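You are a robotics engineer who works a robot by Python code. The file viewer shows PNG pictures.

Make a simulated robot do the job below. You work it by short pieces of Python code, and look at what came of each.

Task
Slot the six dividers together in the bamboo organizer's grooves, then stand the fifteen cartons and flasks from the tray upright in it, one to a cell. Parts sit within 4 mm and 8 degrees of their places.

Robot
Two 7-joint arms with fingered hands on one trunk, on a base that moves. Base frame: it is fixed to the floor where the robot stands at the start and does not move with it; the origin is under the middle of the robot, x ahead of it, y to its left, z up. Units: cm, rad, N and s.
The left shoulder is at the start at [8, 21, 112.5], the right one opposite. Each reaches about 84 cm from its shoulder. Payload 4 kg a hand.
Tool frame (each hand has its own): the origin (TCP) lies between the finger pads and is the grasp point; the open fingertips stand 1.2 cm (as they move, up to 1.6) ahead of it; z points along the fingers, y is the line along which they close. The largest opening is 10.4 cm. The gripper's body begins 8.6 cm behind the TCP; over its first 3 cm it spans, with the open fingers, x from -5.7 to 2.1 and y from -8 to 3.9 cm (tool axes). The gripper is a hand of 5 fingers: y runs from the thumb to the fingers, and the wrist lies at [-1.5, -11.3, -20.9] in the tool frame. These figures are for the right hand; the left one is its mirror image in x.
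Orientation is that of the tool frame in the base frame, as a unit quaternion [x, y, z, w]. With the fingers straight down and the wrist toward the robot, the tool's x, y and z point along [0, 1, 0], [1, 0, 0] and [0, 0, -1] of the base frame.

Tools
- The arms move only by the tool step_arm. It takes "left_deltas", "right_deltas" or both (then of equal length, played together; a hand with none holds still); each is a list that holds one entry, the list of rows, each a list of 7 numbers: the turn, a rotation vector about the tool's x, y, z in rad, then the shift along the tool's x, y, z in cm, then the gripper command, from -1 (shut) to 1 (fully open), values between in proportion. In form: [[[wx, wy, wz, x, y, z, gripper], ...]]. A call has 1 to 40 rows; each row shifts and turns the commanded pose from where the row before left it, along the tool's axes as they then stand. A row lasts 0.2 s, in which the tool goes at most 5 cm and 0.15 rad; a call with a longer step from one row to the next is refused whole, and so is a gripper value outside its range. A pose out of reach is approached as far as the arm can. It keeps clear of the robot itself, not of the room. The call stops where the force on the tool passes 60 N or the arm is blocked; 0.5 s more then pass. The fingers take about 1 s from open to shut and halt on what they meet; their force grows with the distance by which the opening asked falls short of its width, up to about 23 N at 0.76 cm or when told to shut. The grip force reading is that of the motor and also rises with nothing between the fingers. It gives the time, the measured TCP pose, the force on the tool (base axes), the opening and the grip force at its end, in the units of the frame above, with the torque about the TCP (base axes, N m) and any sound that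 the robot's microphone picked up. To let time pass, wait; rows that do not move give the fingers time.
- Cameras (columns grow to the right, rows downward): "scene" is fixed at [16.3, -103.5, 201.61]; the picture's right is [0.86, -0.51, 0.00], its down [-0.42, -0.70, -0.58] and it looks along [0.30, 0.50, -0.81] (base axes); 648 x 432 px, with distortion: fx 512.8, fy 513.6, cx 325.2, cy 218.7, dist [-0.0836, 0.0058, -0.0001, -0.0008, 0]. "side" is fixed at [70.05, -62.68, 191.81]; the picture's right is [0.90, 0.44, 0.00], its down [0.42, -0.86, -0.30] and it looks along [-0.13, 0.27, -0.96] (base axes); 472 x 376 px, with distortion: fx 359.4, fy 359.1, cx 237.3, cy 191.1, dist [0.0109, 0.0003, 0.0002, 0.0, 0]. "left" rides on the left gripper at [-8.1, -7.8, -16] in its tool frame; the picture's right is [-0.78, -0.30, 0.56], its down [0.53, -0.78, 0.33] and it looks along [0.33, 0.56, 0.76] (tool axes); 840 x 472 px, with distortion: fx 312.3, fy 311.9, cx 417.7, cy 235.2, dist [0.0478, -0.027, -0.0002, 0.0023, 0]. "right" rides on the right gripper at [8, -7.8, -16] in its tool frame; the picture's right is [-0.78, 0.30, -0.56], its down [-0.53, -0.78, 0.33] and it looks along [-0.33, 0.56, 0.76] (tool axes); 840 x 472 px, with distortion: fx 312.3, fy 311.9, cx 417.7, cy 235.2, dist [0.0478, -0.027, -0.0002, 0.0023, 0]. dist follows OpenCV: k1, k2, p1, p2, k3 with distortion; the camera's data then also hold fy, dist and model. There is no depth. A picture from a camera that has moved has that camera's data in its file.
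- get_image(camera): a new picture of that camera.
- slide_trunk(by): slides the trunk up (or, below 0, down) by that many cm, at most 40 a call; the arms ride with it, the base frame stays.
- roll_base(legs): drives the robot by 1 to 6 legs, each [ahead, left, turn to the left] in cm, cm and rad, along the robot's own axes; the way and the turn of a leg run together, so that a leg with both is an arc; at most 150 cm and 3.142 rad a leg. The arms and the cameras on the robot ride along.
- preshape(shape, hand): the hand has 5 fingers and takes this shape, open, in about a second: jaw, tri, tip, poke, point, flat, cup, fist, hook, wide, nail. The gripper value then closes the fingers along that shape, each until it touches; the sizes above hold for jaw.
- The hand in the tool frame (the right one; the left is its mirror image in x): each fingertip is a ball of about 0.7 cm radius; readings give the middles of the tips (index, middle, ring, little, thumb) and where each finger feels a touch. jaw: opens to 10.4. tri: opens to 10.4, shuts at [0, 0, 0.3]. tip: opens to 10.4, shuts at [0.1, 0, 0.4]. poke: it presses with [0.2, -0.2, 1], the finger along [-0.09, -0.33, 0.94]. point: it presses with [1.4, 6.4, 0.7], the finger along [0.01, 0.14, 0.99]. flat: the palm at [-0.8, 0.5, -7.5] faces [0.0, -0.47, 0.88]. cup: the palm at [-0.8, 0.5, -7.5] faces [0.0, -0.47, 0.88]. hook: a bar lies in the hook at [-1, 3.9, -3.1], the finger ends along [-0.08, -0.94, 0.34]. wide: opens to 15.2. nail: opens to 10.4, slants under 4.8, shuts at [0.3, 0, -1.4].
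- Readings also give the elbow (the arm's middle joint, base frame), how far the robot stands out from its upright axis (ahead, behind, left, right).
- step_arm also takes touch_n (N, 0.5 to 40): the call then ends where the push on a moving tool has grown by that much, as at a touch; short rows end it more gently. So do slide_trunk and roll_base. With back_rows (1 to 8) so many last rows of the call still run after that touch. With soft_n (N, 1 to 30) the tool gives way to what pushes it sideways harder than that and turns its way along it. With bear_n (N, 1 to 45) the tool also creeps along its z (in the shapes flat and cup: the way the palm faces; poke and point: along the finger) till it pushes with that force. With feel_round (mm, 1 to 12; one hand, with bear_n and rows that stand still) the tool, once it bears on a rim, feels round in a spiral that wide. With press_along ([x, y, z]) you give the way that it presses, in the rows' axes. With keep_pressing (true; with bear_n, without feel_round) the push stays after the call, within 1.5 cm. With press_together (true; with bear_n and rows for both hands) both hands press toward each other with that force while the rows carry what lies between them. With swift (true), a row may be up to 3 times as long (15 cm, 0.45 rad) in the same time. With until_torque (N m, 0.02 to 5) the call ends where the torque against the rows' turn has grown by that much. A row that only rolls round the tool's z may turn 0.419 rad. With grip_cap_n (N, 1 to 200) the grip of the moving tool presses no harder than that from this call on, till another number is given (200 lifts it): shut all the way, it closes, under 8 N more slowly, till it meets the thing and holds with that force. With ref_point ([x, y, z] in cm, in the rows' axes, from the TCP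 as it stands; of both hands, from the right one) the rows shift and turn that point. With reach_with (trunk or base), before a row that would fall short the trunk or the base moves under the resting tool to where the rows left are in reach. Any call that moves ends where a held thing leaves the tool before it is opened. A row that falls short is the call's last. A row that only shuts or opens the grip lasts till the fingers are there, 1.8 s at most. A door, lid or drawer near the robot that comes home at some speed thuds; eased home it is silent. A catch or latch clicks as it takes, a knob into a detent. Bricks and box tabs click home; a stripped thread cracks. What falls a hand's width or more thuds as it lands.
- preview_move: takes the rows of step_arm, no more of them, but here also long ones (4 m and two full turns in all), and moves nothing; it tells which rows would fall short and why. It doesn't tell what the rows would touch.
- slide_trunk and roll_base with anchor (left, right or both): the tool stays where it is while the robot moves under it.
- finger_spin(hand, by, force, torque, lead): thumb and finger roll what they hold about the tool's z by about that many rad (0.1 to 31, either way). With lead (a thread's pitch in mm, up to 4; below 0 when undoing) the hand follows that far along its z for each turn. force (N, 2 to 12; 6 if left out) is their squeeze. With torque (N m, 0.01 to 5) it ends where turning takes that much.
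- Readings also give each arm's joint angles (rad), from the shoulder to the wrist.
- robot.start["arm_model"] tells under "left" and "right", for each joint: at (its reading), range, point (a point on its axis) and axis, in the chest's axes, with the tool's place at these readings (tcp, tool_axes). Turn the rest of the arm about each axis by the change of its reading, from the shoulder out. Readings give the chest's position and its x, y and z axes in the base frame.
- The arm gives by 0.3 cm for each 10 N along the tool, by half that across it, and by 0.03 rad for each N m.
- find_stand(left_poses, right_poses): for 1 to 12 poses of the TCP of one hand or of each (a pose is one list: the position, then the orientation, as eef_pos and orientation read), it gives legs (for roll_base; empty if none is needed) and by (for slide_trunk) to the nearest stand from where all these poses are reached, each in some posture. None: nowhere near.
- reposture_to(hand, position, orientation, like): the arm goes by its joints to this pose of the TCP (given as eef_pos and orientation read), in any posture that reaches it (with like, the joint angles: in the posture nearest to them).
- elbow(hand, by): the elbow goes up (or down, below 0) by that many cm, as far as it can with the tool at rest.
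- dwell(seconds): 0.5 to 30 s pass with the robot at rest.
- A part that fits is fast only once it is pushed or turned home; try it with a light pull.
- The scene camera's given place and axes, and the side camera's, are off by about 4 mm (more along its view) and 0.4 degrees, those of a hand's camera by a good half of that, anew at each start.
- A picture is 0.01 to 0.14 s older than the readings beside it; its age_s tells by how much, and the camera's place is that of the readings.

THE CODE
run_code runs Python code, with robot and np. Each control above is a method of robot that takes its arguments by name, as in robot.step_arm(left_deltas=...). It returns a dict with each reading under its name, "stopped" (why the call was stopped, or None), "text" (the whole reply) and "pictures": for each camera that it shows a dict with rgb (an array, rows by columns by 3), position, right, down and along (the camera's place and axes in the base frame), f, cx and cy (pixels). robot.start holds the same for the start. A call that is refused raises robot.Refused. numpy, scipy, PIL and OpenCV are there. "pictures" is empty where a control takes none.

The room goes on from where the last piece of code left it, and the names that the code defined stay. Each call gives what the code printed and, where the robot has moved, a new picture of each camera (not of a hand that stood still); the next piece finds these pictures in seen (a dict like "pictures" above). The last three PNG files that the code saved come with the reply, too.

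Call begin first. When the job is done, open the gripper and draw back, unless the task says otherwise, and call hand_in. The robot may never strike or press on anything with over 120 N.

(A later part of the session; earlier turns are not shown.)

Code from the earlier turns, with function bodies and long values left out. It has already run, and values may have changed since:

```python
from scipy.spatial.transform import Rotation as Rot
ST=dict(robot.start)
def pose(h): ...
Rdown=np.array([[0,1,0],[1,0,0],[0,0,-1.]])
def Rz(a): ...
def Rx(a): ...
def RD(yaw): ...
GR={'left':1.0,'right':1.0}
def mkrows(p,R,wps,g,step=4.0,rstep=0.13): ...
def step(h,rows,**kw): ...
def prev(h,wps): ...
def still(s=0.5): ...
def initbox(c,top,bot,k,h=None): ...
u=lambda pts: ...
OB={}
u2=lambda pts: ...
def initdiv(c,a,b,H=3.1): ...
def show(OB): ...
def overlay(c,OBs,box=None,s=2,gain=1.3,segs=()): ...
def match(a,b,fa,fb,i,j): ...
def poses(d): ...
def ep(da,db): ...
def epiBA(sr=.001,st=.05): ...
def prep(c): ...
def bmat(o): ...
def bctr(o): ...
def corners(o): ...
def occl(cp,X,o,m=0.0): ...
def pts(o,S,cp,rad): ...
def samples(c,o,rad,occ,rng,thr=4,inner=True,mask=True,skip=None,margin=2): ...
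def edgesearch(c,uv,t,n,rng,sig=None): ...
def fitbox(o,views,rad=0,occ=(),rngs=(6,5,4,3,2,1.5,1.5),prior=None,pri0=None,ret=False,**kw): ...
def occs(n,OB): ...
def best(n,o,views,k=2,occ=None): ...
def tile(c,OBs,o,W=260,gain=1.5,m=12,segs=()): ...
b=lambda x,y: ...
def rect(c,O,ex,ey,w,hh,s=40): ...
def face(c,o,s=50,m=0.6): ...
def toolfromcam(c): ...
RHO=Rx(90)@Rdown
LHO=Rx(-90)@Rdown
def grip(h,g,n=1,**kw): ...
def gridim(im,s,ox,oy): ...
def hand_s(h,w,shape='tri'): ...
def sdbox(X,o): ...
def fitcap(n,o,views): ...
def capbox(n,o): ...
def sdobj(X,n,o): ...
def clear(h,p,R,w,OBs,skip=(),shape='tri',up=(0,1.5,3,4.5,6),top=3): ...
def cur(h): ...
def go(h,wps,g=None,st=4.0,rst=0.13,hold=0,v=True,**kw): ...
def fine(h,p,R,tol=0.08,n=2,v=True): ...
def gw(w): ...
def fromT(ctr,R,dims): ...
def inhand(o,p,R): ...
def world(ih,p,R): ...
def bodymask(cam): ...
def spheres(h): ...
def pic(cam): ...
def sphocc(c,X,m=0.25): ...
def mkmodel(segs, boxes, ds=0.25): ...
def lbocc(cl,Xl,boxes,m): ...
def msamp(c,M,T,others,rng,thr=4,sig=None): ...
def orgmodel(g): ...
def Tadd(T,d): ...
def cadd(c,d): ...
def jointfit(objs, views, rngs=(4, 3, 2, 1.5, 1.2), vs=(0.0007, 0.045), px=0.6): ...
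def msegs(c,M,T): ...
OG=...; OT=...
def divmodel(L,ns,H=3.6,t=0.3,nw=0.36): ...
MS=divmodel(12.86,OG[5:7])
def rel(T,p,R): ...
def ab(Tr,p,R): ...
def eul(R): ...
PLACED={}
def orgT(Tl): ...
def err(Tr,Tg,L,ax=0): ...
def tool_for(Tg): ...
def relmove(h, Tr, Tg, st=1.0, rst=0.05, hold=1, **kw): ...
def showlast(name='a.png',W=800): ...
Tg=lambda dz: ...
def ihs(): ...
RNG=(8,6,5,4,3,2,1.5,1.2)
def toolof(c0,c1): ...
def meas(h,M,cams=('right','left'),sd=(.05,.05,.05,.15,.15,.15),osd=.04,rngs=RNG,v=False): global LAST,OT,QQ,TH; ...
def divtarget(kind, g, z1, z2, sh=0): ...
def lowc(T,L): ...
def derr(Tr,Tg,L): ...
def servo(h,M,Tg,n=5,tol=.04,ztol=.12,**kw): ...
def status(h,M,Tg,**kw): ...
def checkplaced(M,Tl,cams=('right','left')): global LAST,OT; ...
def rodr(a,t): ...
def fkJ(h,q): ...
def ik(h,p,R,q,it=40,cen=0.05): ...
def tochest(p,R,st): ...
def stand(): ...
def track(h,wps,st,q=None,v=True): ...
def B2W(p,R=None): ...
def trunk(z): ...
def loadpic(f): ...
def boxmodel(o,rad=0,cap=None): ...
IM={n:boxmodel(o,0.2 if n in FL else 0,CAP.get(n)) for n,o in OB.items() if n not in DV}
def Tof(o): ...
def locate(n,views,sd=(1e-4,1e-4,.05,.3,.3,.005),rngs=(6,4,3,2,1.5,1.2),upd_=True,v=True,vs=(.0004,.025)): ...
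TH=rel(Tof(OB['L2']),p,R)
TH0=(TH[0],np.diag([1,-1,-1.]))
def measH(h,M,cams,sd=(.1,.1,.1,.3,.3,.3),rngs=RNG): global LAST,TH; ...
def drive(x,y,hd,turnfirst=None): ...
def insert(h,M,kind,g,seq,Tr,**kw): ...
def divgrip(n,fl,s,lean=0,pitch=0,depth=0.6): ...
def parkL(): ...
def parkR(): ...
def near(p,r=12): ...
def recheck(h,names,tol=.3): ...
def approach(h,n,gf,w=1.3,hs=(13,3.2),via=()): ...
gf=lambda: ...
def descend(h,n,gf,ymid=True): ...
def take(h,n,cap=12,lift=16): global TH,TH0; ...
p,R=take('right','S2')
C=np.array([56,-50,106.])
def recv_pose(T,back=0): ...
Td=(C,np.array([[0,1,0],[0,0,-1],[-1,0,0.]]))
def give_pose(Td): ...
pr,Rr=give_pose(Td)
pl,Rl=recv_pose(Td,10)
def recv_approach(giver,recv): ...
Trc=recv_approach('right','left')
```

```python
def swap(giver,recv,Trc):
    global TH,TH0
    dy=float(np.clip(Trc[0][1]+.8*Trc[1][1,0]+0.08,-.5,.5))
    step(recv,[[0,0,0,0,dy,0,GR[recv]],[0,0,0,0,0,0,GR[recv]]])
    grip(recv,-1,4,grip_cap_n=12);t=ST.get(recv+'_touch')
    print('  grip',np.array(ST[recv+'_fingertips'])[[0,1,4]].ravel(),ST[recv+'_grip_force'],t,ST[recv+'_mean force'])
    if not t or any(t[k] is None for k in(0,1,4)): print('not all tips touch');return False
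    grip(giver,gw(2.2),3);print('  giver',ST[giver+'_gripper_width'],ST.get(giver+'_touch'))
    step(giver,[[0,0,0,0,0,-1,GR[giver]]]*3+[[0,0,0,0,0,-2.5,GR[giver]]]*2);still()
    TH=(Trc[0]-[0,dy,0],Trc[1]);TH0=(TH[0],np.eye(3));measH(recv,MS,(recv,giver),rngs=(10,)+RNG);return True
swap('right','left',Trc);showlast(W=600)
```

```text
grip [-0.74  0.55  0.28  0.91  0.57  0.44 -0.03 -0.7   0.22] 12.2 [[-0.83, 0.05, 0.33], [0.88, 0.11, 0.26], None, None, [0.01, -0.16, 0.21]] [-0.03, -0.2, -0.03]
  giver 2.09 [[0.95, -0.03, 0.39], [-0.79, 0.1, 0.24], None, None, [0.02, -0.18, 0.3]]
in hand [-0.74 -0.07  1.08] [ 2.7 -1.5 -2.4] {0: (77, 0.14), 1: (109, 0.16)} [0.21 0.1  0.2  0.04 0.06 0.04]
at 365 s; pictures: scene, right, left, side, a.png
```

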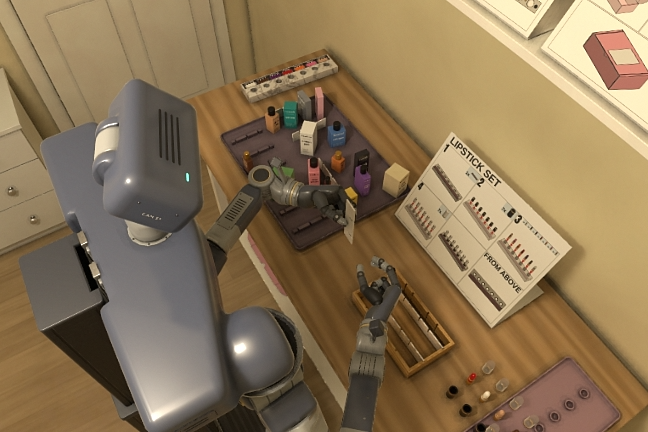

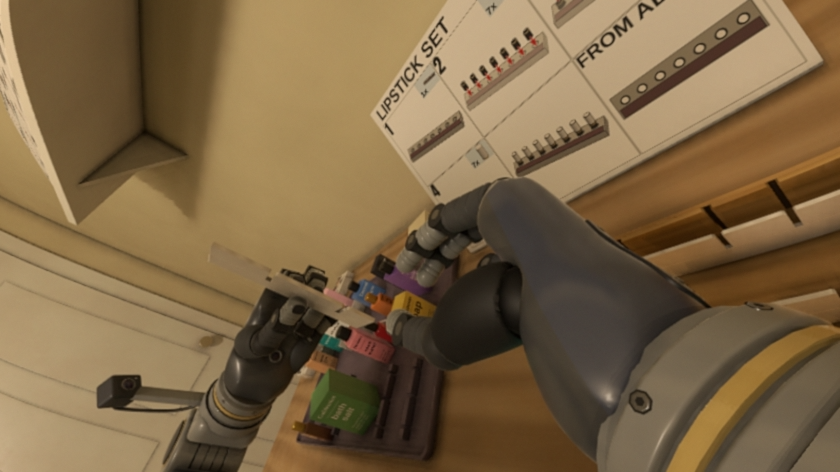

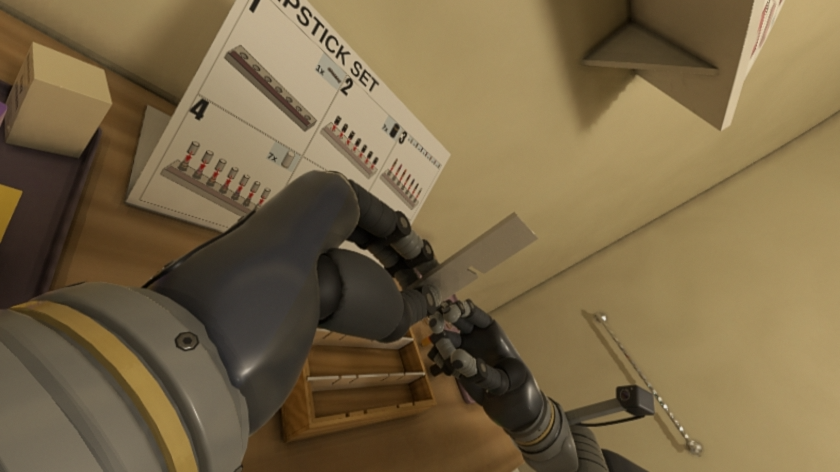

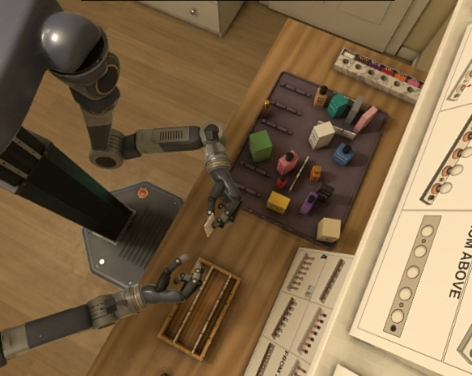

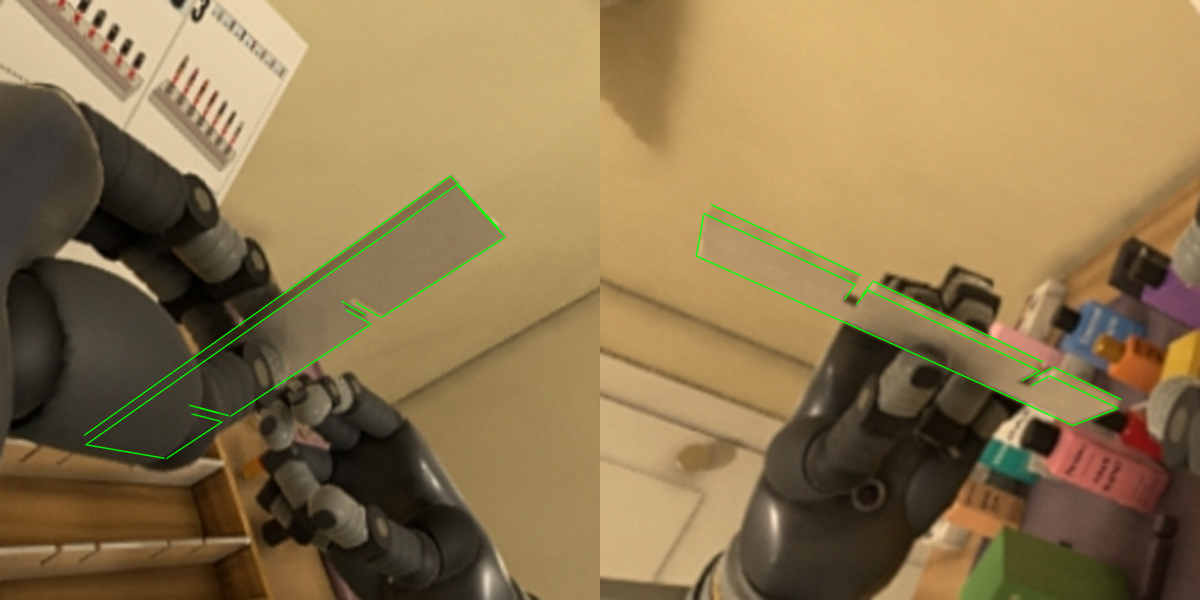

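```python
def upd(r):
    if 'left_eef_pos' in r:
        for k in('left_touch','right_touch','left_mean force','right_mean force'): ST.pop(k,None)
    for k,v in r.items():
        if k not in('pictures','text','taken'): ST[k]=v
    if 'sound' in r.get('text','') or 'heard' in r.get('text',''): print('SOUND:',[l for l in r['text'].split('\n') if 'sound' in l or 'heard' in l])
    return r
def to_insert(g):
    yg=OT[0][1]+g
    go('right',[((56,-72,108),Rx(45)@RD(0)),((58,yg-18,104),RD(20)),((66,yg-15,96),RD(75))],g=gw(1.4),v=False)
    pt,Rt=tool_for(divtarget('S',g,8,8))
    go('left',[((56,-46,106),Rx(-45)@RD(0)),((58,-48,104),RD(-30)),(pt+[0,4,4],Rt),(pt,Rt)],rst=.1)
    still();meas('left',MS,cams=('left','right'),sd=(.1,.1,.1,.3,.3,.3),osd=.15,v=True)
    go('left',[tool_for(divtarget('S',g,1.4,1.6))],st=1.5,v=False)
    return servo('left',MS,divtarget('S',g,0.3,0.5),n=6,cams=('left','right'))
trunk(125)
Tr=to_insert(OG[7]);showlast(W=700)
```

```text
trunk None 125.14
left p=[ 61.63 -61.6   95.42] err=[-0.22 -0.04 -0.27] rerr [-0.11  0.46  0.01] F=[-0.3, 0.2, 0.3] w=0.0 gf=12.0 elb=[45.65, -25.32, 109.42] stop=None
  rel [0.085 7.121 9.99 ] org [ 60.66 -68.6   84.25] -0.47 {0: (297, 0.11), 1: (114, 0.12), 100: (77, 0.12), 101: (50, 0.14)}
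  rel [-0.041  6.894  3.216] org [ 60.61 -68.63  84.25] -0.43 {0: (217, 0.12), 1: (114, 0.12), 100: (76, 0.09), 101: (37, 0.29)}
 e+ [-0.1  -0.01  0.92] e- [-0.09 -0.08  1.11] z [1.22 1.61] lean -0.1 F [0.17, 0.1, 0.15] q 0.29
 e+ [0.04 0.2  0.1 ] e- [ 0.05 -0.28  0.06] z [0.4  0.56] lean 0.3 F [-0.11, -0.24, -0.11] q 0.24
  rel [0.049 6.902 2.225] org [ 60.62 -68.59  84.25] -0.37 {0: (210, 0.13), 1: (127, 0.14), 100: (79, 0.07), 101: (37, 0.34)}
 e+ [-0.02 -0.13 -0.11] e- [-0.01  0.08  0.16] z [0.19 0.66] lean -0.4 F [0.11, 0.12, -0.31] q 0.34
at 380 s; pictures: scene, right, left, side, a.png
```

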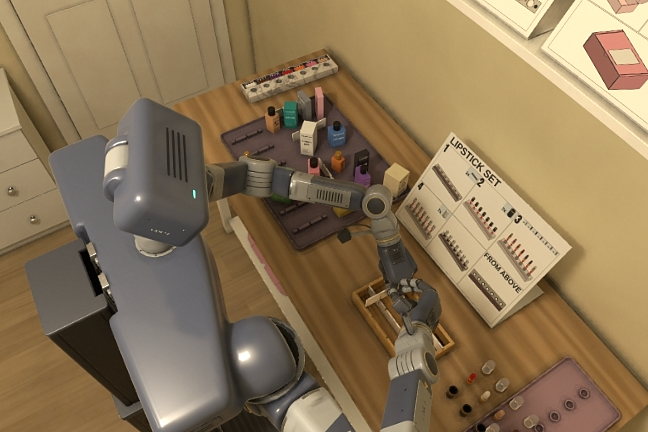

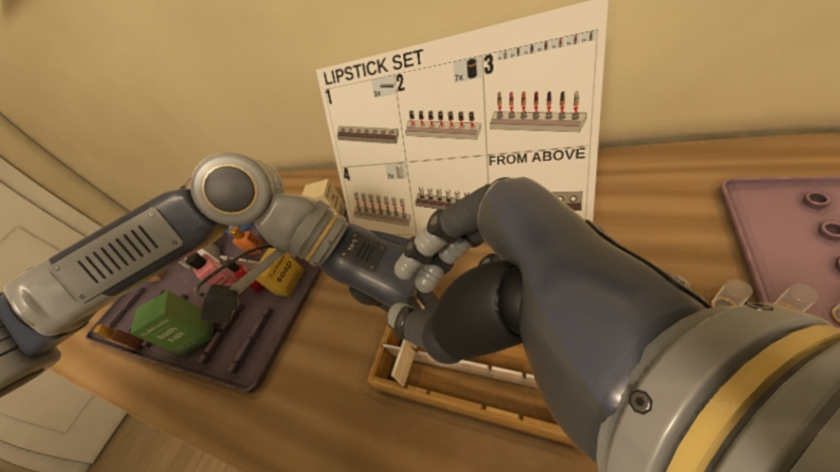

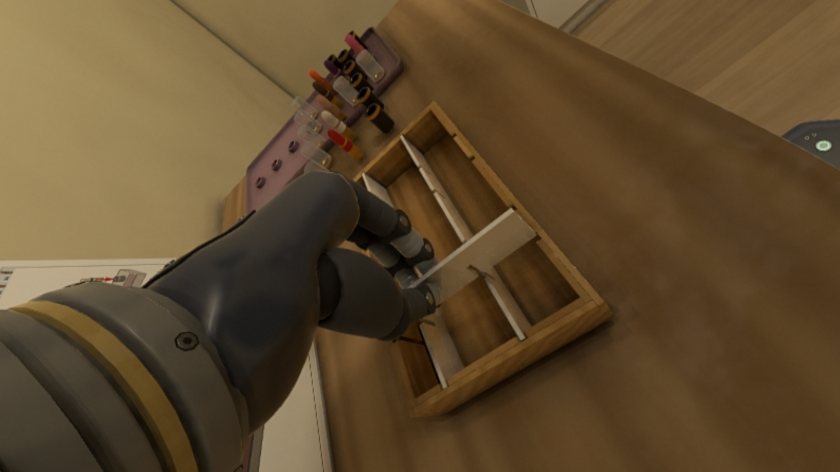

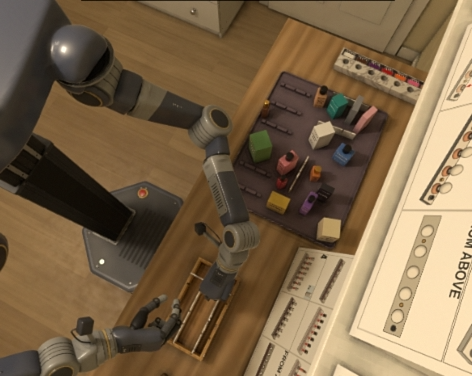

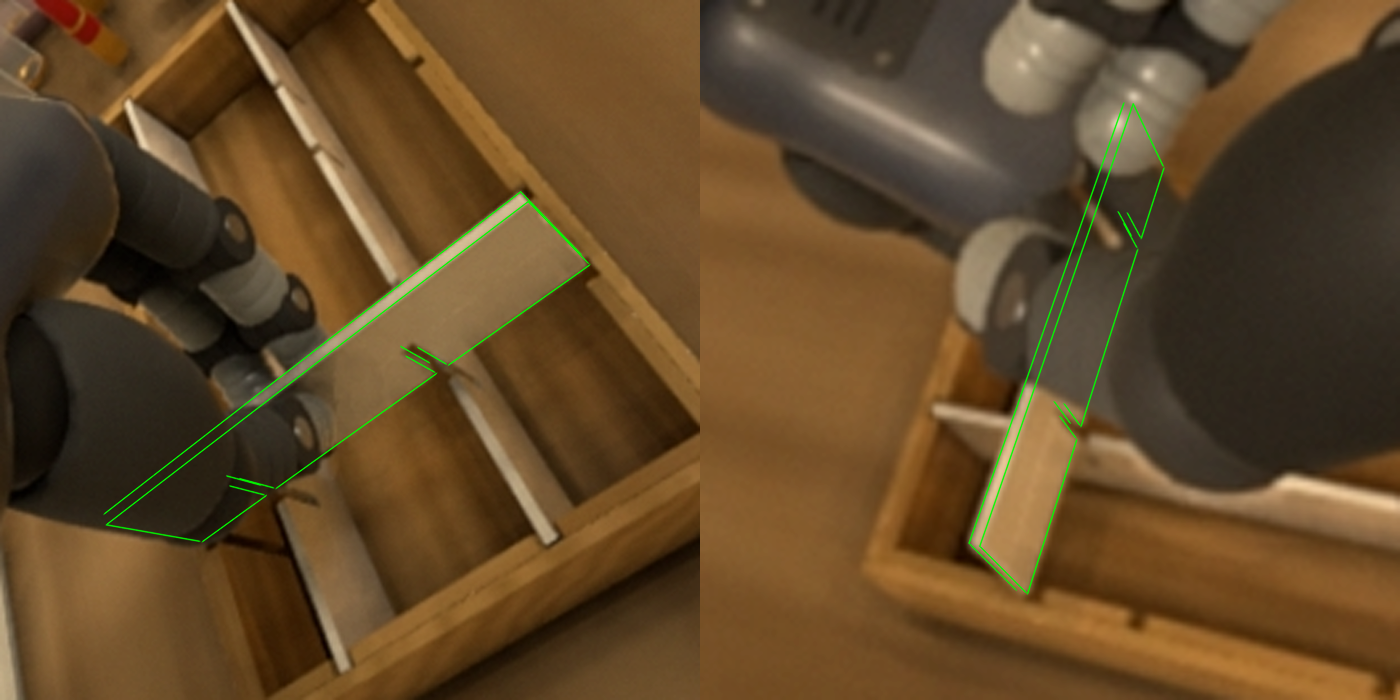

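```python
p,R=cur('right');print(p,eul(R@Rdown.T),ST['right_joint angles'],ST['right_elbow'],ST['right_gripper_width'])
yg=OT[0][1]+OG[7]
prev('right',[((58,yg-18,104),RD(20)),((66,yg-15,96),RD(75))])
```

```text
[ 55.812 -69.548 105.906] [54.278 -0.397 -1.2  ] [1.353, 1.803, -2.086, 2.124, 0.74, 0.094, 1.892] [26.17, -105.55, 132.73] 1.22
right hand would fall short: row 1, 2, 3, 4, 5, 6, 7, 8 (row 1: the arm would meet the robot's body; short by 2.6 cm and 0.244 rad; another posture of the arm reaches the last pose; with reach_with the robot looks for a place from which the rows are in reach)
right fingertips at the last pose, as now bent (base frame): [[65.6, -75.1, 95.7], [67.3, -75.5, 95.7], [68.3, -77.9, 101.7], [69.3, -78.3, 102.3], [65.7, -78.1, 95.8]]
at 380 s; pictures: scene, side
```

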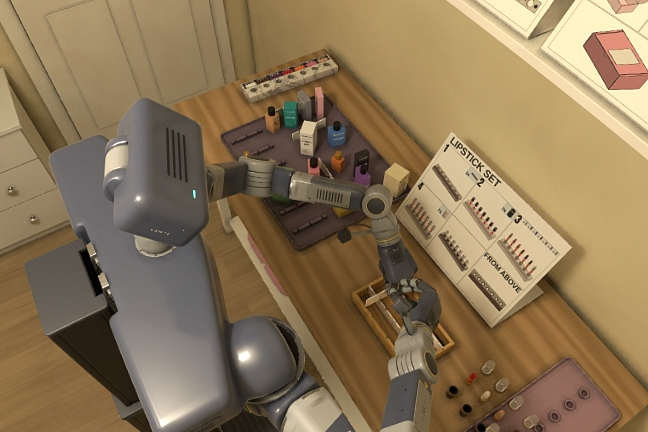

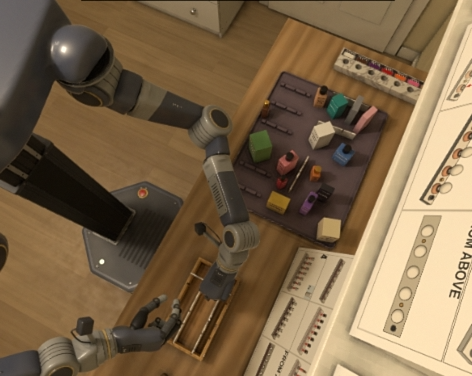

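```python
class Short(Exception): pass
def go(h,wps,g=None,st=4.0,rst=0.13,hold=0,v=True,check=True,**kw):
    if g is not None: GR[h]=g
    p,R=cur(h)
    if check and (len(wps)>1 or np.linalg.norm(np.array(wps[-1][0])-p)>3):
        pr=mkrows(p,R,wps,GR[h],max(st,2),rst)
        if len(pr)>40: pr=mkrows(p,R,wps,GR[h],8,.26)
        t=robot.preview_move(**{h+'_deltas':[pr]})['text']
        if 'every row is in reach' not in t: raise Short(t.split('\n')[0])
    rows=mkrows(p,R,wps,GR[h],st,rst)+[[0,0,0,0,0,0,GR[h]]]*hold
    while rows:
        r=step(h,rows[:40],**kw);rows=rows[40:]
        if r['stopped']: break
    p,R=cur(h);Rt=[w[1] for w in wps if w[1] is not None];e=np.array(wps[-1][0])-p;er=eul(Rt[-1]@R.T)
    msg=f"{h} p={p.round(2)} err={e.round(2)} {er.round(1)} F={ST[h+'_contact_force']} w={ST[h+'_gripper_width']} q={np.round(ST[h+'_joint angles'],1)} elb={np.round(ST[h+'_elbow'])} stop={r['stopped']}"
    if v or r['stopped']: print(msg)
    if (not r['stopped'] or 'touch_n' not in kw) and (np.abs(e).max()>.9 or np.abs(er).max()>2.5 or r['stopped']): raise Short(msg)
    return r
step('left',[[0,0,0,0,0,-1,-1]]*2)
r=upd(robot.elbow(hand='right',by=-20));print(ST['right_joint angles'],ST['right_elbow'],r['stopped'])
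prev('right',[((58,yg-18,104),RD(20)),((66,yg-15,96),RD(75))])
```

```text
[1.381, 1.756, -2.049, 2.124, 0.093, 0.07, 2.512] [25.42, -105.96, 131.45] None
right hand would fall short: row 1, 2, 3, 4, 5, 6, 7, 8 (row 1: the arm would meet the robot's body; short by 2.1 cm and 0.192 rad; another posture of the arm reaches the last pose; with reach_with the robot looks for a place from which the rows are in reach)
right fingertips at the last pose, as now bent (base frame): [[65.6, -75.1, 95.7], [67.3, -75.5, 95.7], [68.2, -77.9, 101.7], [69.3, -78.3, 102.3], [65.6, -78.1, 95.8]]
at 382 s; pictures: scene, left, side
```

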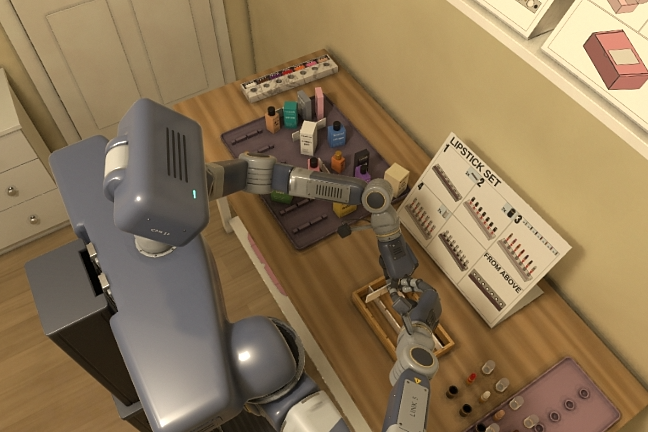

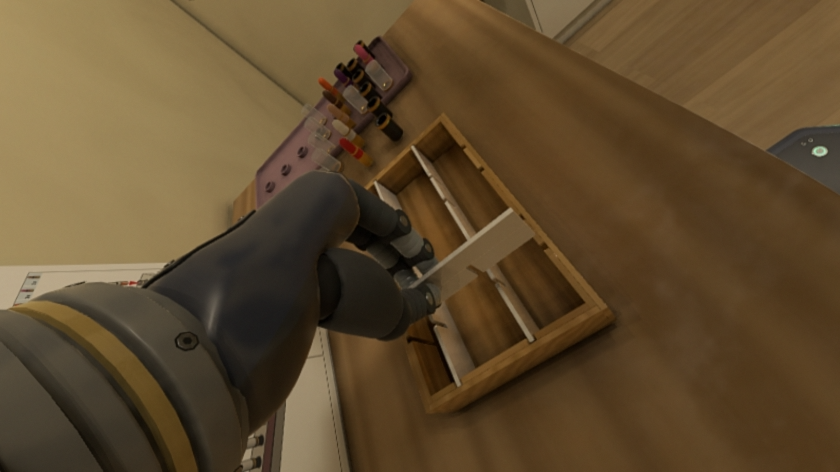

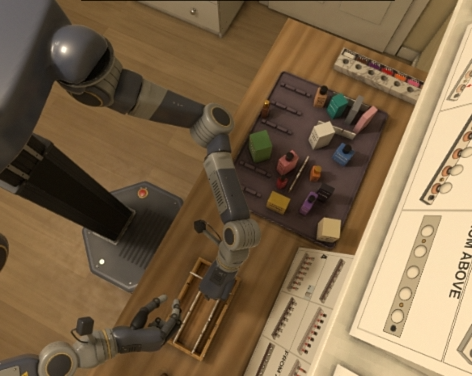

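```python
p,R=cur('left');go('left',[(p+[0,0,8],R),(p+[0,14,12],R)])
def repost(h,p,R,q0,do=True):
    st=stand();q,e,m,_=ik(h,*tochest(p,R,st),q0);qc=np.array(ST[h+'_joint angles'])
    path=np.array([Rz(st[2])@fkJ(h,qc+(q-qc)*t)[0]+[st[0],st[1],st[3]] for t in np.linspace(0,1,7)])
    print('q',q.round(2),'err',round(e,2),'path',path.round(0).tolist())
    if do:
        r=upd(robot.reposture_to(hand=h,position=[float(x) for x in p],orientation=[float(x) for x in Rot.from_matrix(R).as_quat()],like=[float(x) for x in q]))
        print(r['stopped'],pose(h)[0],ST[h+'_joint angles'],ST[h+'_elbow'])
QN=[1.1,1.0,-1.0,1.7,1.0,-1.4,0.0]
repost('right',np.array([58,-84,110.]),RD(20),QN,do=False)
```

```text
left p=[ 61.59 -47.54 101.62] err=[-0.04 -0.04 -0.16] [0.  0.1 0.1] F=[-0.5, 0.0, 0.0] w=0.08 q=[ 0.6  1.1 -1.1  1.5  1.6 -1.5 -1. ] elb=[ 42. -18. 111.] stop=None
q [ 1.36  1.36 -1.19  1.98  1.39 -1.37  0.21] err 0.0 path [[55.0, -69.0, 106.0], [61.0, -72.0, 109.0], [65.0, -76.0, 111.0], [66.0, -80.0, 111.0], [65.0, -82.0, 110.0], [62.0, -84.0, 110.0], [58.0, -84.0, 110.0]]
at 383 s; pictures: scene, left, side
```

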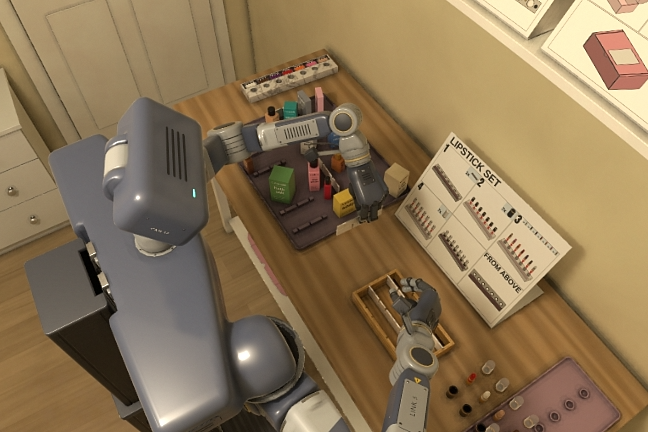

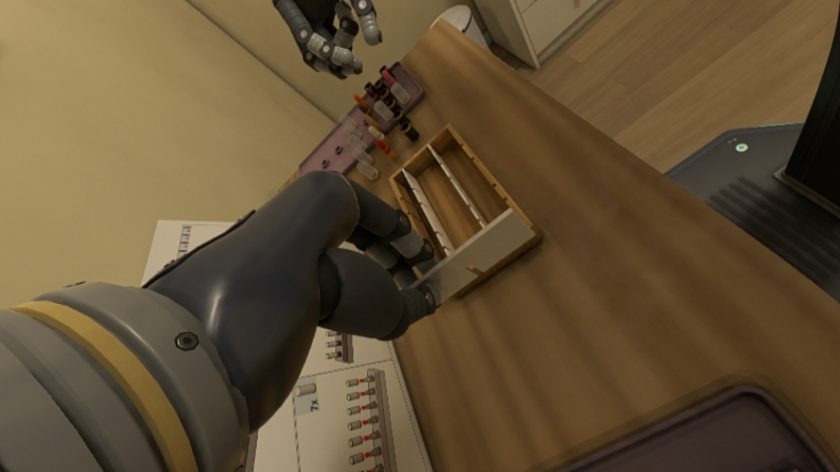

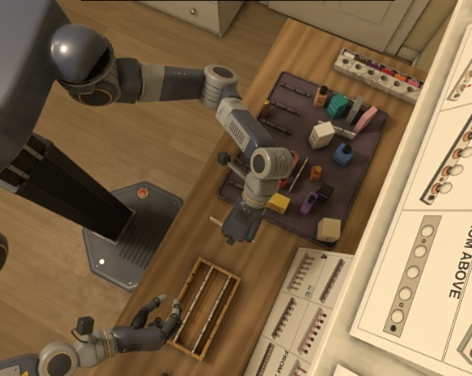

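```python
repost('right',np.array([56,-82,110.]),RD(10),QN)
def observerR(g): return (np.array([65,OT[0][1]+g-15,96.]),RD(75))
def to_insert(g):
    go('right',[observerR(g)],g=gw(1.4))
    pt,Rt=tool_for(divtarget('S',g,8,8))
    go('left',[(pt+[0,4,4],Rt),(pt,Rt)],rst=.1,v=False)
    still();meas('left',MS,cams=('left','right'),sd=(.1,.1,.1,.3,.3,.3),osd=.15,v=True)
    go('left',[tool_for(divtarget('S',g,1.4,1.6))],st=1.5,v=False)
    return servo('left',MS,divtarget('S',g,0.3,0.5),n=6,cams=('left','right'))
Tr=to_insert(OG[7]);showlast(W=700)
```

```text
q [ 1.36  1.44 -1.24  2.13  1.29 -1.37  0.56] err 0.0 path [[55.0, -69.0, 106.0], [61.0, -72.0, 109.0], [64.0, -74.0, 111.0], [65.0, -77.0, 111.0], [63.0, -80.0, 111.0], [60.0, -81.0, 110.0], [56.0, -82.0, 110.0]]
None [ 56.1  -82.04 110.01] [1.347, 1.415, -1.192, 2.131, 1.293, -1.422, 0.55] [26.11, -105.99, 119.51]
right p=[ 65.17 -76.64  96.03] err=[-0.17 -0.01 -0.03] [ 0.   0.  -0.1] F=[0.1, -0.5, -0.1] w=1.22 q=[ 0.9  1.2 -1.4  1.4  1.7 -1.3 -1. ] elb=[  36. -100.  113.] stop=None
  rel [-0.001  6.933  9.839] org [ 60.75 -68.67  84.24] -0.44 {0: (277, 0.13), 1: (544, 0.19), 100: (74, 0.15), 101: (116, 0.13)}
 e+ [ 0.03 -0.04  1.22] e- [ 0.03 -0.08  1.23] z [1.52 1.73] lean -0.2 F [0.08, -0.11, -0.11] q 0.13
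 e+ [ 0.04  0.02 -0.1 ] e- [ 0.04 -0.01 -0.07] z [0.2  0.43] lean -0.3 F [-0.06, 0.0, -0.31] q 0.2
at 394 s; pictures: scene, right, left, side, a.png
```

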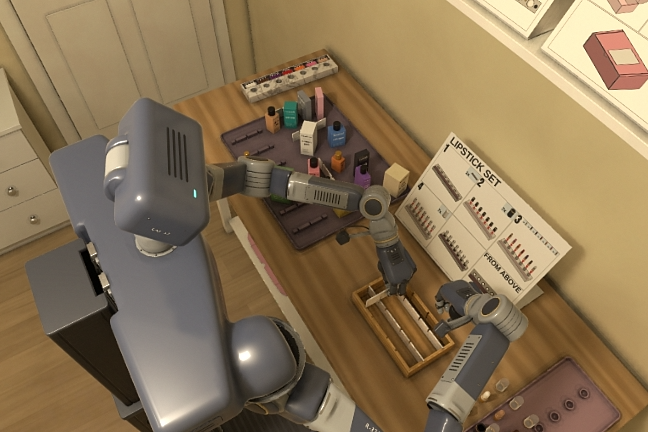

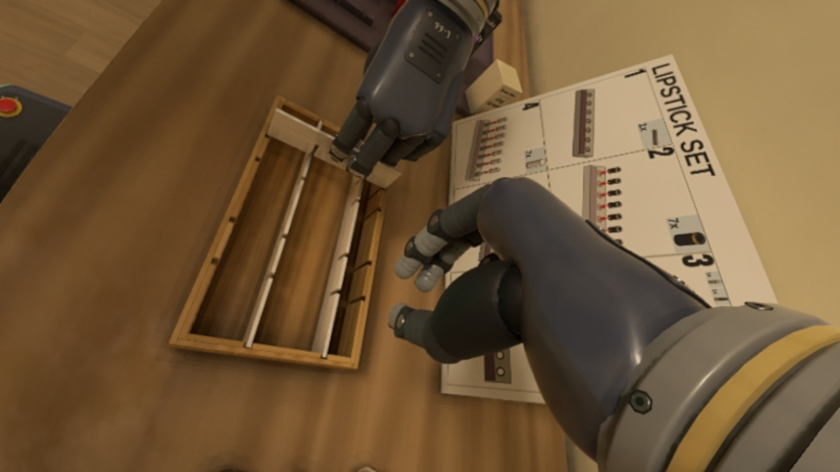

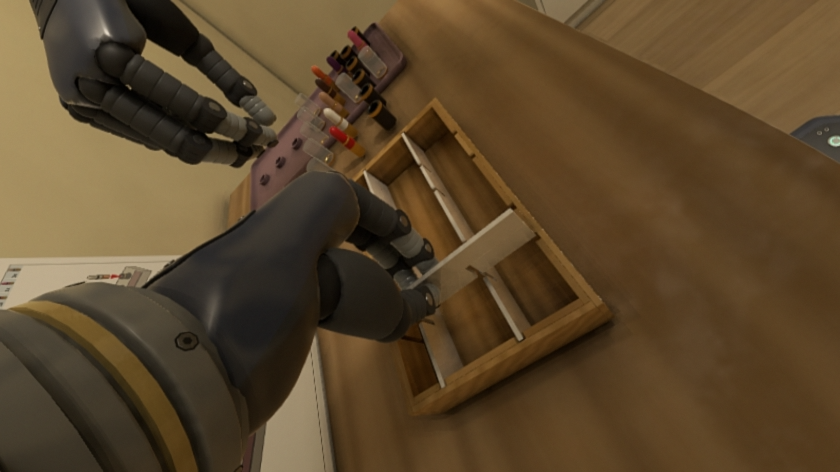

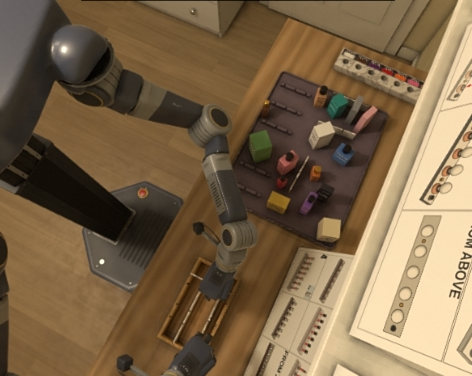

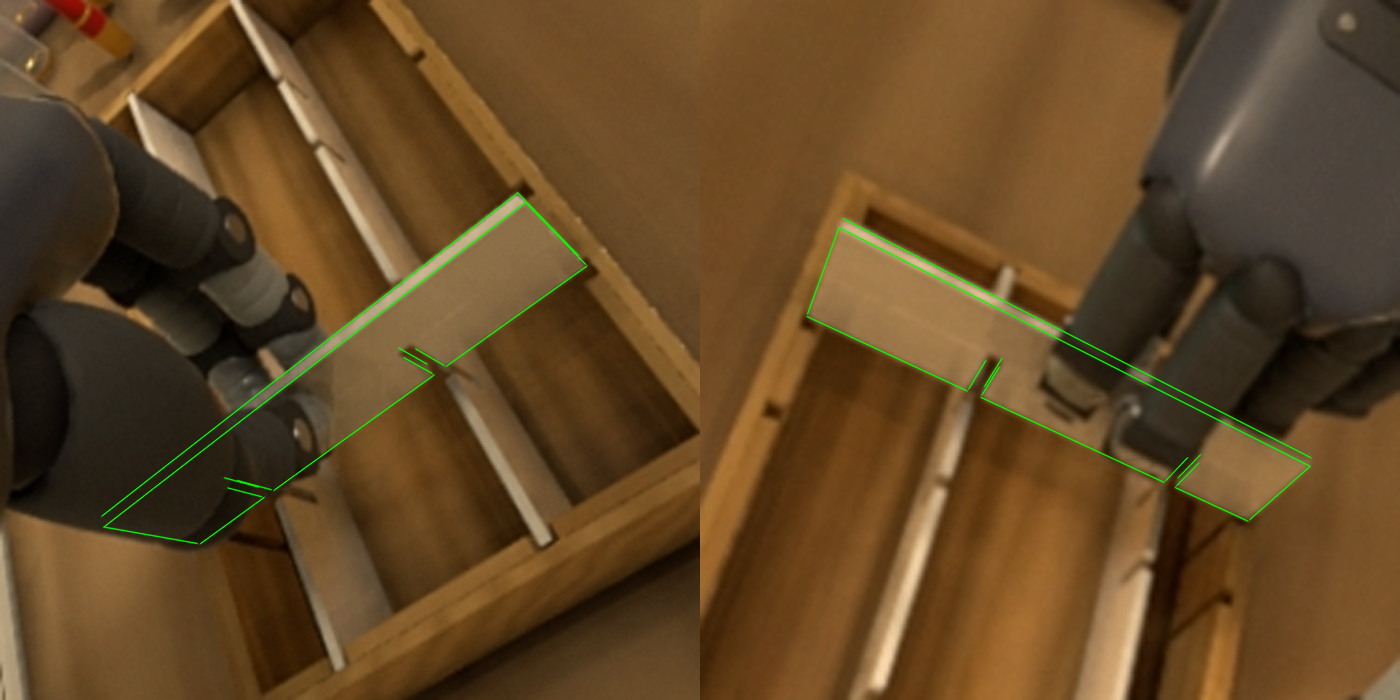

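```python
LR=('left','right')
SEQ=[(-.25,0.05),(-0.6,-0.55),(-1.5,-1.5),(-2.3,-2.3),(-3.1,-3.1)]
Tr,ok=insert('left',MS,'S',OG[7],SEQ,Tr,cams=LR);print(ok);showlast(W=600)
```

```text
e+ [0.04 0.05 0.08] e- [ 0.04  0.01 -0.16] z [-0.17 -0.11] lean 0.7 F [0.08, 0.07, -0.3] T [0.01, -0.01, 0.0] q 0.24
 e+ [-0.01 -0.05  0.05] e- [-0.01 -0.01 -0.01] z [-0.55 -0.56] lean 0.4 F [-0.12, 0.39, -0.29] T [0.0, 0.02, -0.01] q 0.24
 e+ [0.03 0.01 0.05] e- [ 0.03  0.04 -0.01] z [-1.45 -1.51] lean -0.1 F [0.0, -0.08, -0.28] T [0.0, 0.0, 0.01] q 0.23
  rel [-0.015  6.955 -0.544] org [ 60.7  -68.66  84.22] -0.43 {0: (206, 0.09), 1: (427, 0.18), 100: (50, 0.13), 101: (60, 0.32)}
 e+ [-0.03 -0.02 -0.11] e- [-0.03  0.08  0.02] z [-2.41 -2.28] lean -0.5 F [0.32, -0.52, -0.43] T [-0.01, 0.03, -0.02] q 0.32
False
at 400 s; pictures: scene, left, side, a.png
```

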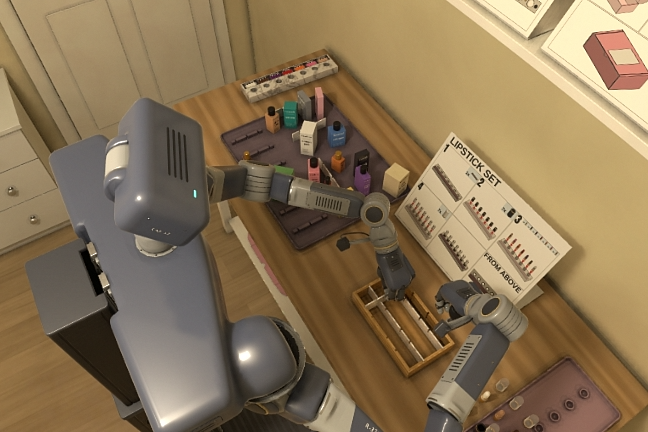

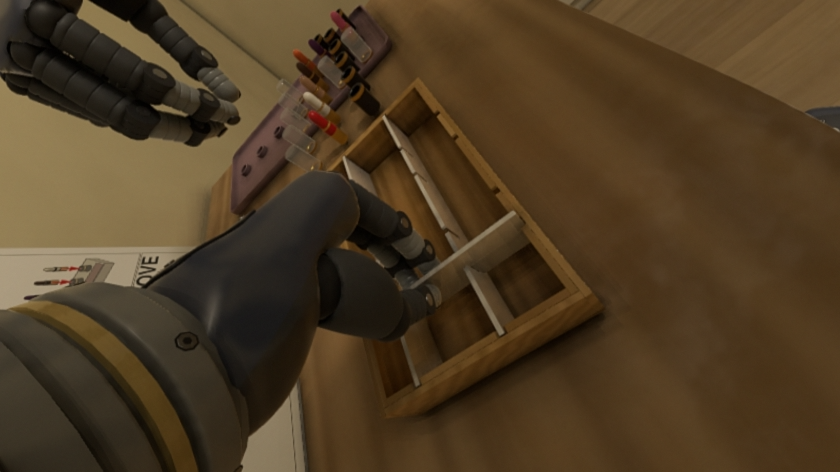

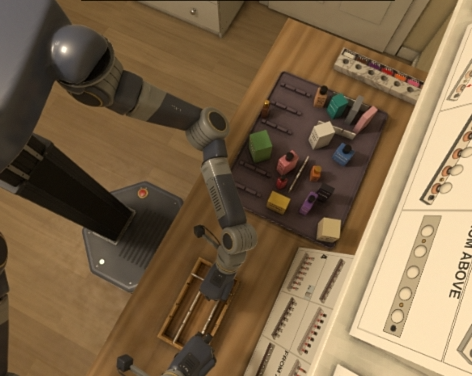

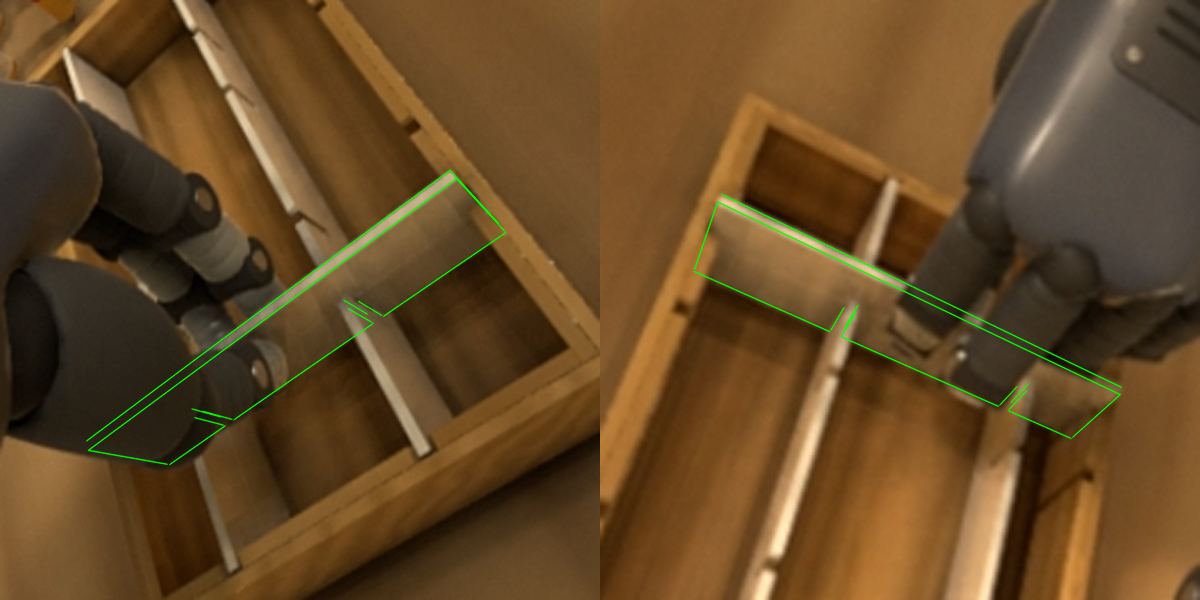

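```python
def finishS(g,Tr,name,depth=-3.3):
    z=np.mean([c[2] for c in lowc(Tr,12.86)])
    r=relmove('left',Tr,(Tr[0]+[0,0,depth-z],Tr[1]),st=.3,touch_n=4);still();print(r['stopped'],ST['left_mean force'])
    grip('left',gw(1.0),3);print(ST['left_gripper_width'],ST['left_mean force'])
    p,R=cur('left');go('left',[(p+[0,0,4],R)],st=1,touch_n=4,v=False);go('left',[(p+[0,2,13],R)],v=False)
    still();Tl=divtarget('S',g,-3.6,-3.6);checkplaced(MS,Tl);PLACED[name]=(MS,Tl)
finishS(OG[7],Tr,'S2');showlast(W=600)
```

```text
None [-0.18, 0.72, 0.17]
0.97 [-0.2, 0.09, -0.11]
placed: d [-0.04 -0.02  0.11] rot [ 0.3 -0.   0. ] org [ 60.75 -68.66  84.22] -0.42 {0: (496, 0.19), 1: (262, 0.09), 100: (77, 0.14), 101: (77, 0.09)}
at 407 s; pictures: scene, left, side, a.png
```

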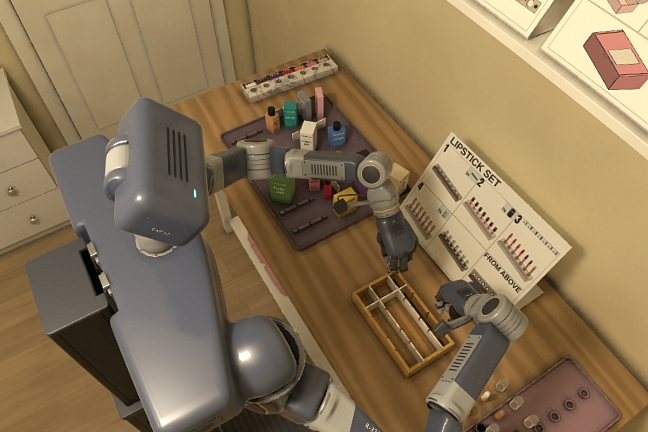

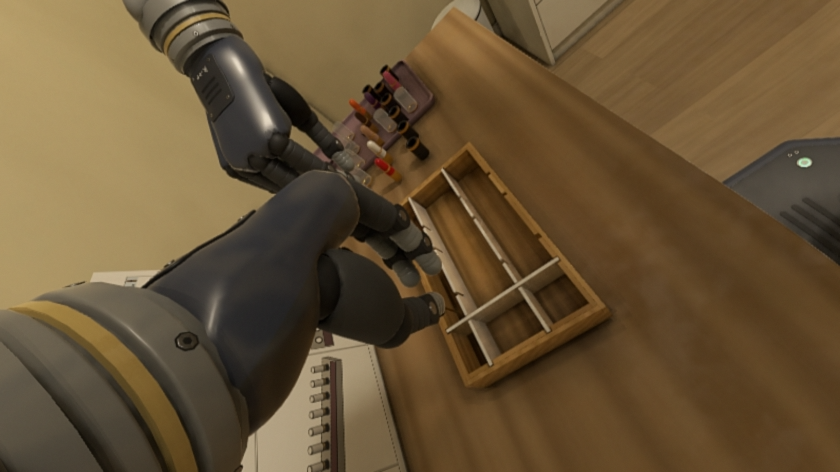

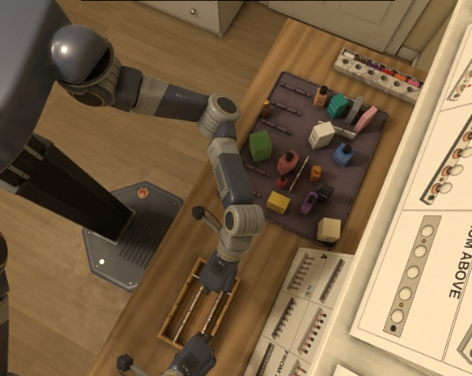

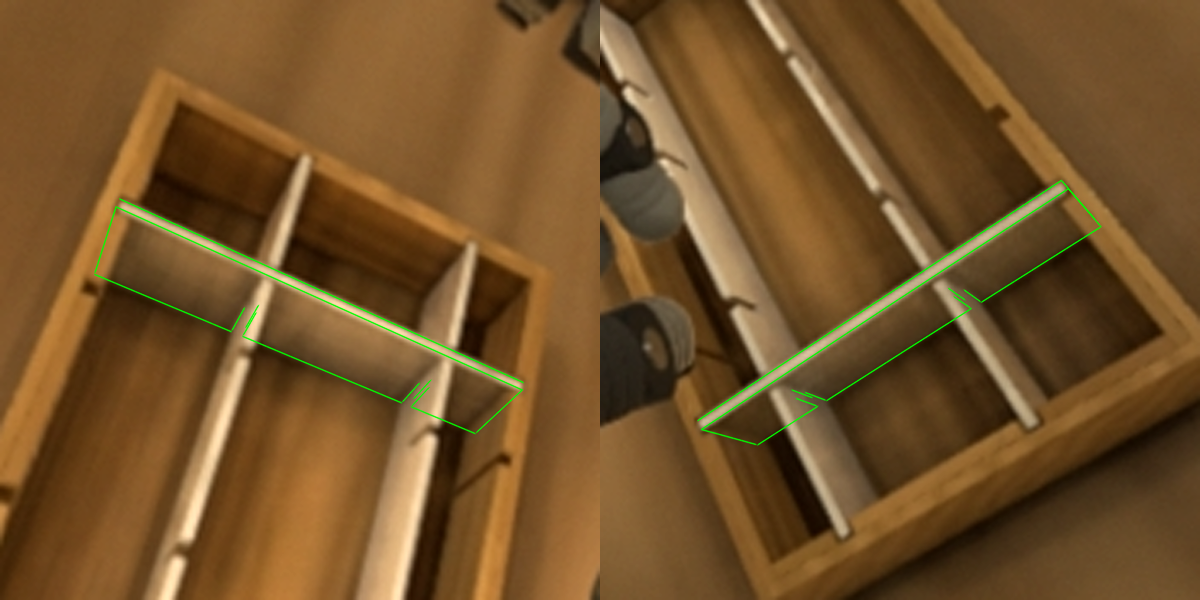

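```python
def bestgrip(n,rem=(),hands=('right',),ss=(-5,-4.2,-3.4,5.0),k=2):
    out=[]
    for h in hands:
        for fl in(0,180):
            yaw=divgrip(n,fl,0)[2]
            if abs(yaw)>120 or (h=='left' and yaw>45) or (h=='right' and yaw<-45): continue
            for s in ss:
                for lean in(-8,0,8):
                    for pitch in(-20,-10,0,10,20):
                        p,R,_=divgrip(n,fl,s,lean,pitch);c_=clear(h,p,R,1.4,OB,(n,)+tuple(rem),top=2);out.append((min(c_[0][0],1.5)-abs(lean)*.02-abs(pitch)*.008,h,fl,s,lean,pitch,c_))
    out.sort(key=lambda r:-r[0]);print(n,rem,[o[1:] for o in out[:k]])
for n,rems in [('S3',[(),('white',),('teal',)]),('S4',[(),('teal',)]),('S1',[(),('rose',),('white',)])]:
    for rem in rems: bestgrip(n,rem)
```

```text
S3 () [('right', 0, 5.0, 8, -20, [(0.96, 'white'), (0.98, 'teal')]), ('right', 0, 5.0, 0, -20, [(0.68, 'white'), (1.43, 'teal')])]
S3 ('white',) [('right', 0, 5.0, 0, -20, [(1.43, 'teal'), (2.62, 'tan')]), ('right', 0, 5.0, -8, -10, [(1.49, 'teal'), (3.29, 'tan')])]
S3 ('teal',) [('right', 0, 5.0, 8, -20, [(0.96, 'white'), (1.91, 'tan')]), ('right', 0, 5.0, 0, -20, [(0.68, 'white'), (2.62, 'tan')])]
S4 () [('right', 0, -5, 8, 10, [(0.82, 'grey'), (0.85, 'pinkbox')]), ('right', 0, 5.0, 8, -10, [(0.6, 'tan'), (0.73, 'teal')])]
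S4 ('teal',) [('right', 0, 5.0, 8, 0, [(1.51, 'tan'), (2.1, 'grey')]), ('right', 0, 5.0, 8, 10, [(1.51, 'grey'), (2.31, 'tan')])]
S1 () [('right', 0, -3.4, 8, 0, [(0.35, 'rose'), (0.68, 'red')]), ('right', 0, -4.2, 8, -10, [(0.29, 'rose'), (0.35, 'red')])]
S1 ('rose',) [('right', 0, -3.4, 8, -10, [(1.02, 'red'), (1.2, 'orange')]), ('right', 0, -3.4, 0, -10, [(0.82, 'red'), (1.37, 'orange')])]
S1 ('white',) [('right', 0, -3.4, 8, 0, [(0.35, 'rose'), (0.68, 'red')]), ('right', 0, -4.2, 8, -10, [(0.29, 'rose'), (0.35, 'red')])]
at 407 s; pictures: none, as the robot has not moved
```

```python
def totray(x,y,hd,z=125):
    p,R=cur('left');go('left',[(np.r_[p[:2],max(p[2],104)],R),B2W((42,22,110),RD(-40)),B2W((36,30,112),RD(-10))],v=False)
    p,R=cur('right');go('right',[(np.r_[p[:2],max(p[2],104)],R),B2W((42,-20,106),RD(40))],v=False)
    drive(x,y,hd);trunk(z)
gf=lambda:divgrip('S3',0,5.0,5,-20)
pg,Rg,_=gf();print(pg,Rg[:,2],clear('right',pg,Rg,1.4,OB,('S3',)))
totray(13,0,20)
approach('right','S3',gf,w=1.4)
```

```text
[69.603  0.797 83.483] [ 0.345 -0.067 -0.936] [(0.85, 'white'), (1.14, 'teal'), (2.21, 'tan')]
drive None [ 13.21   -0.37   19.882 125.15 ]
right p=[69.61  0.76 96.48] err=[-0.    0.03  0.01] [ 0.   0.2 -0.1] F=[-0.1, 0.3, -0.6] w=1.22 q=[ 1.   1.2 -1.5  1.7  1.3 -1.  -0.7] elb=[ 50. -35. 115.] stop=None
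  recheck ['white', 'teal', 'grey', 'tan', 'S3'] suspect: []
  S3: moved [ 0.01 -0.03  0.   -0.04] n=127 q=0.24
  clear [(0.82, 'white'), (1.16, 'teal'), (2.24, 'tan')]
fine right [69.62  0.83 86.51] err [-0.01 -0.07  0.17] [-0.27 -0.37 -0.08]
  recheck ['white', 'teal', 'grey', 'tan', 'S3'] suspect: []
  S3: moved [-0.08  0.05 -0.    0.03] n=48 q=0.07
at 424 s; pictures: scene, right, left, side, a.png
```

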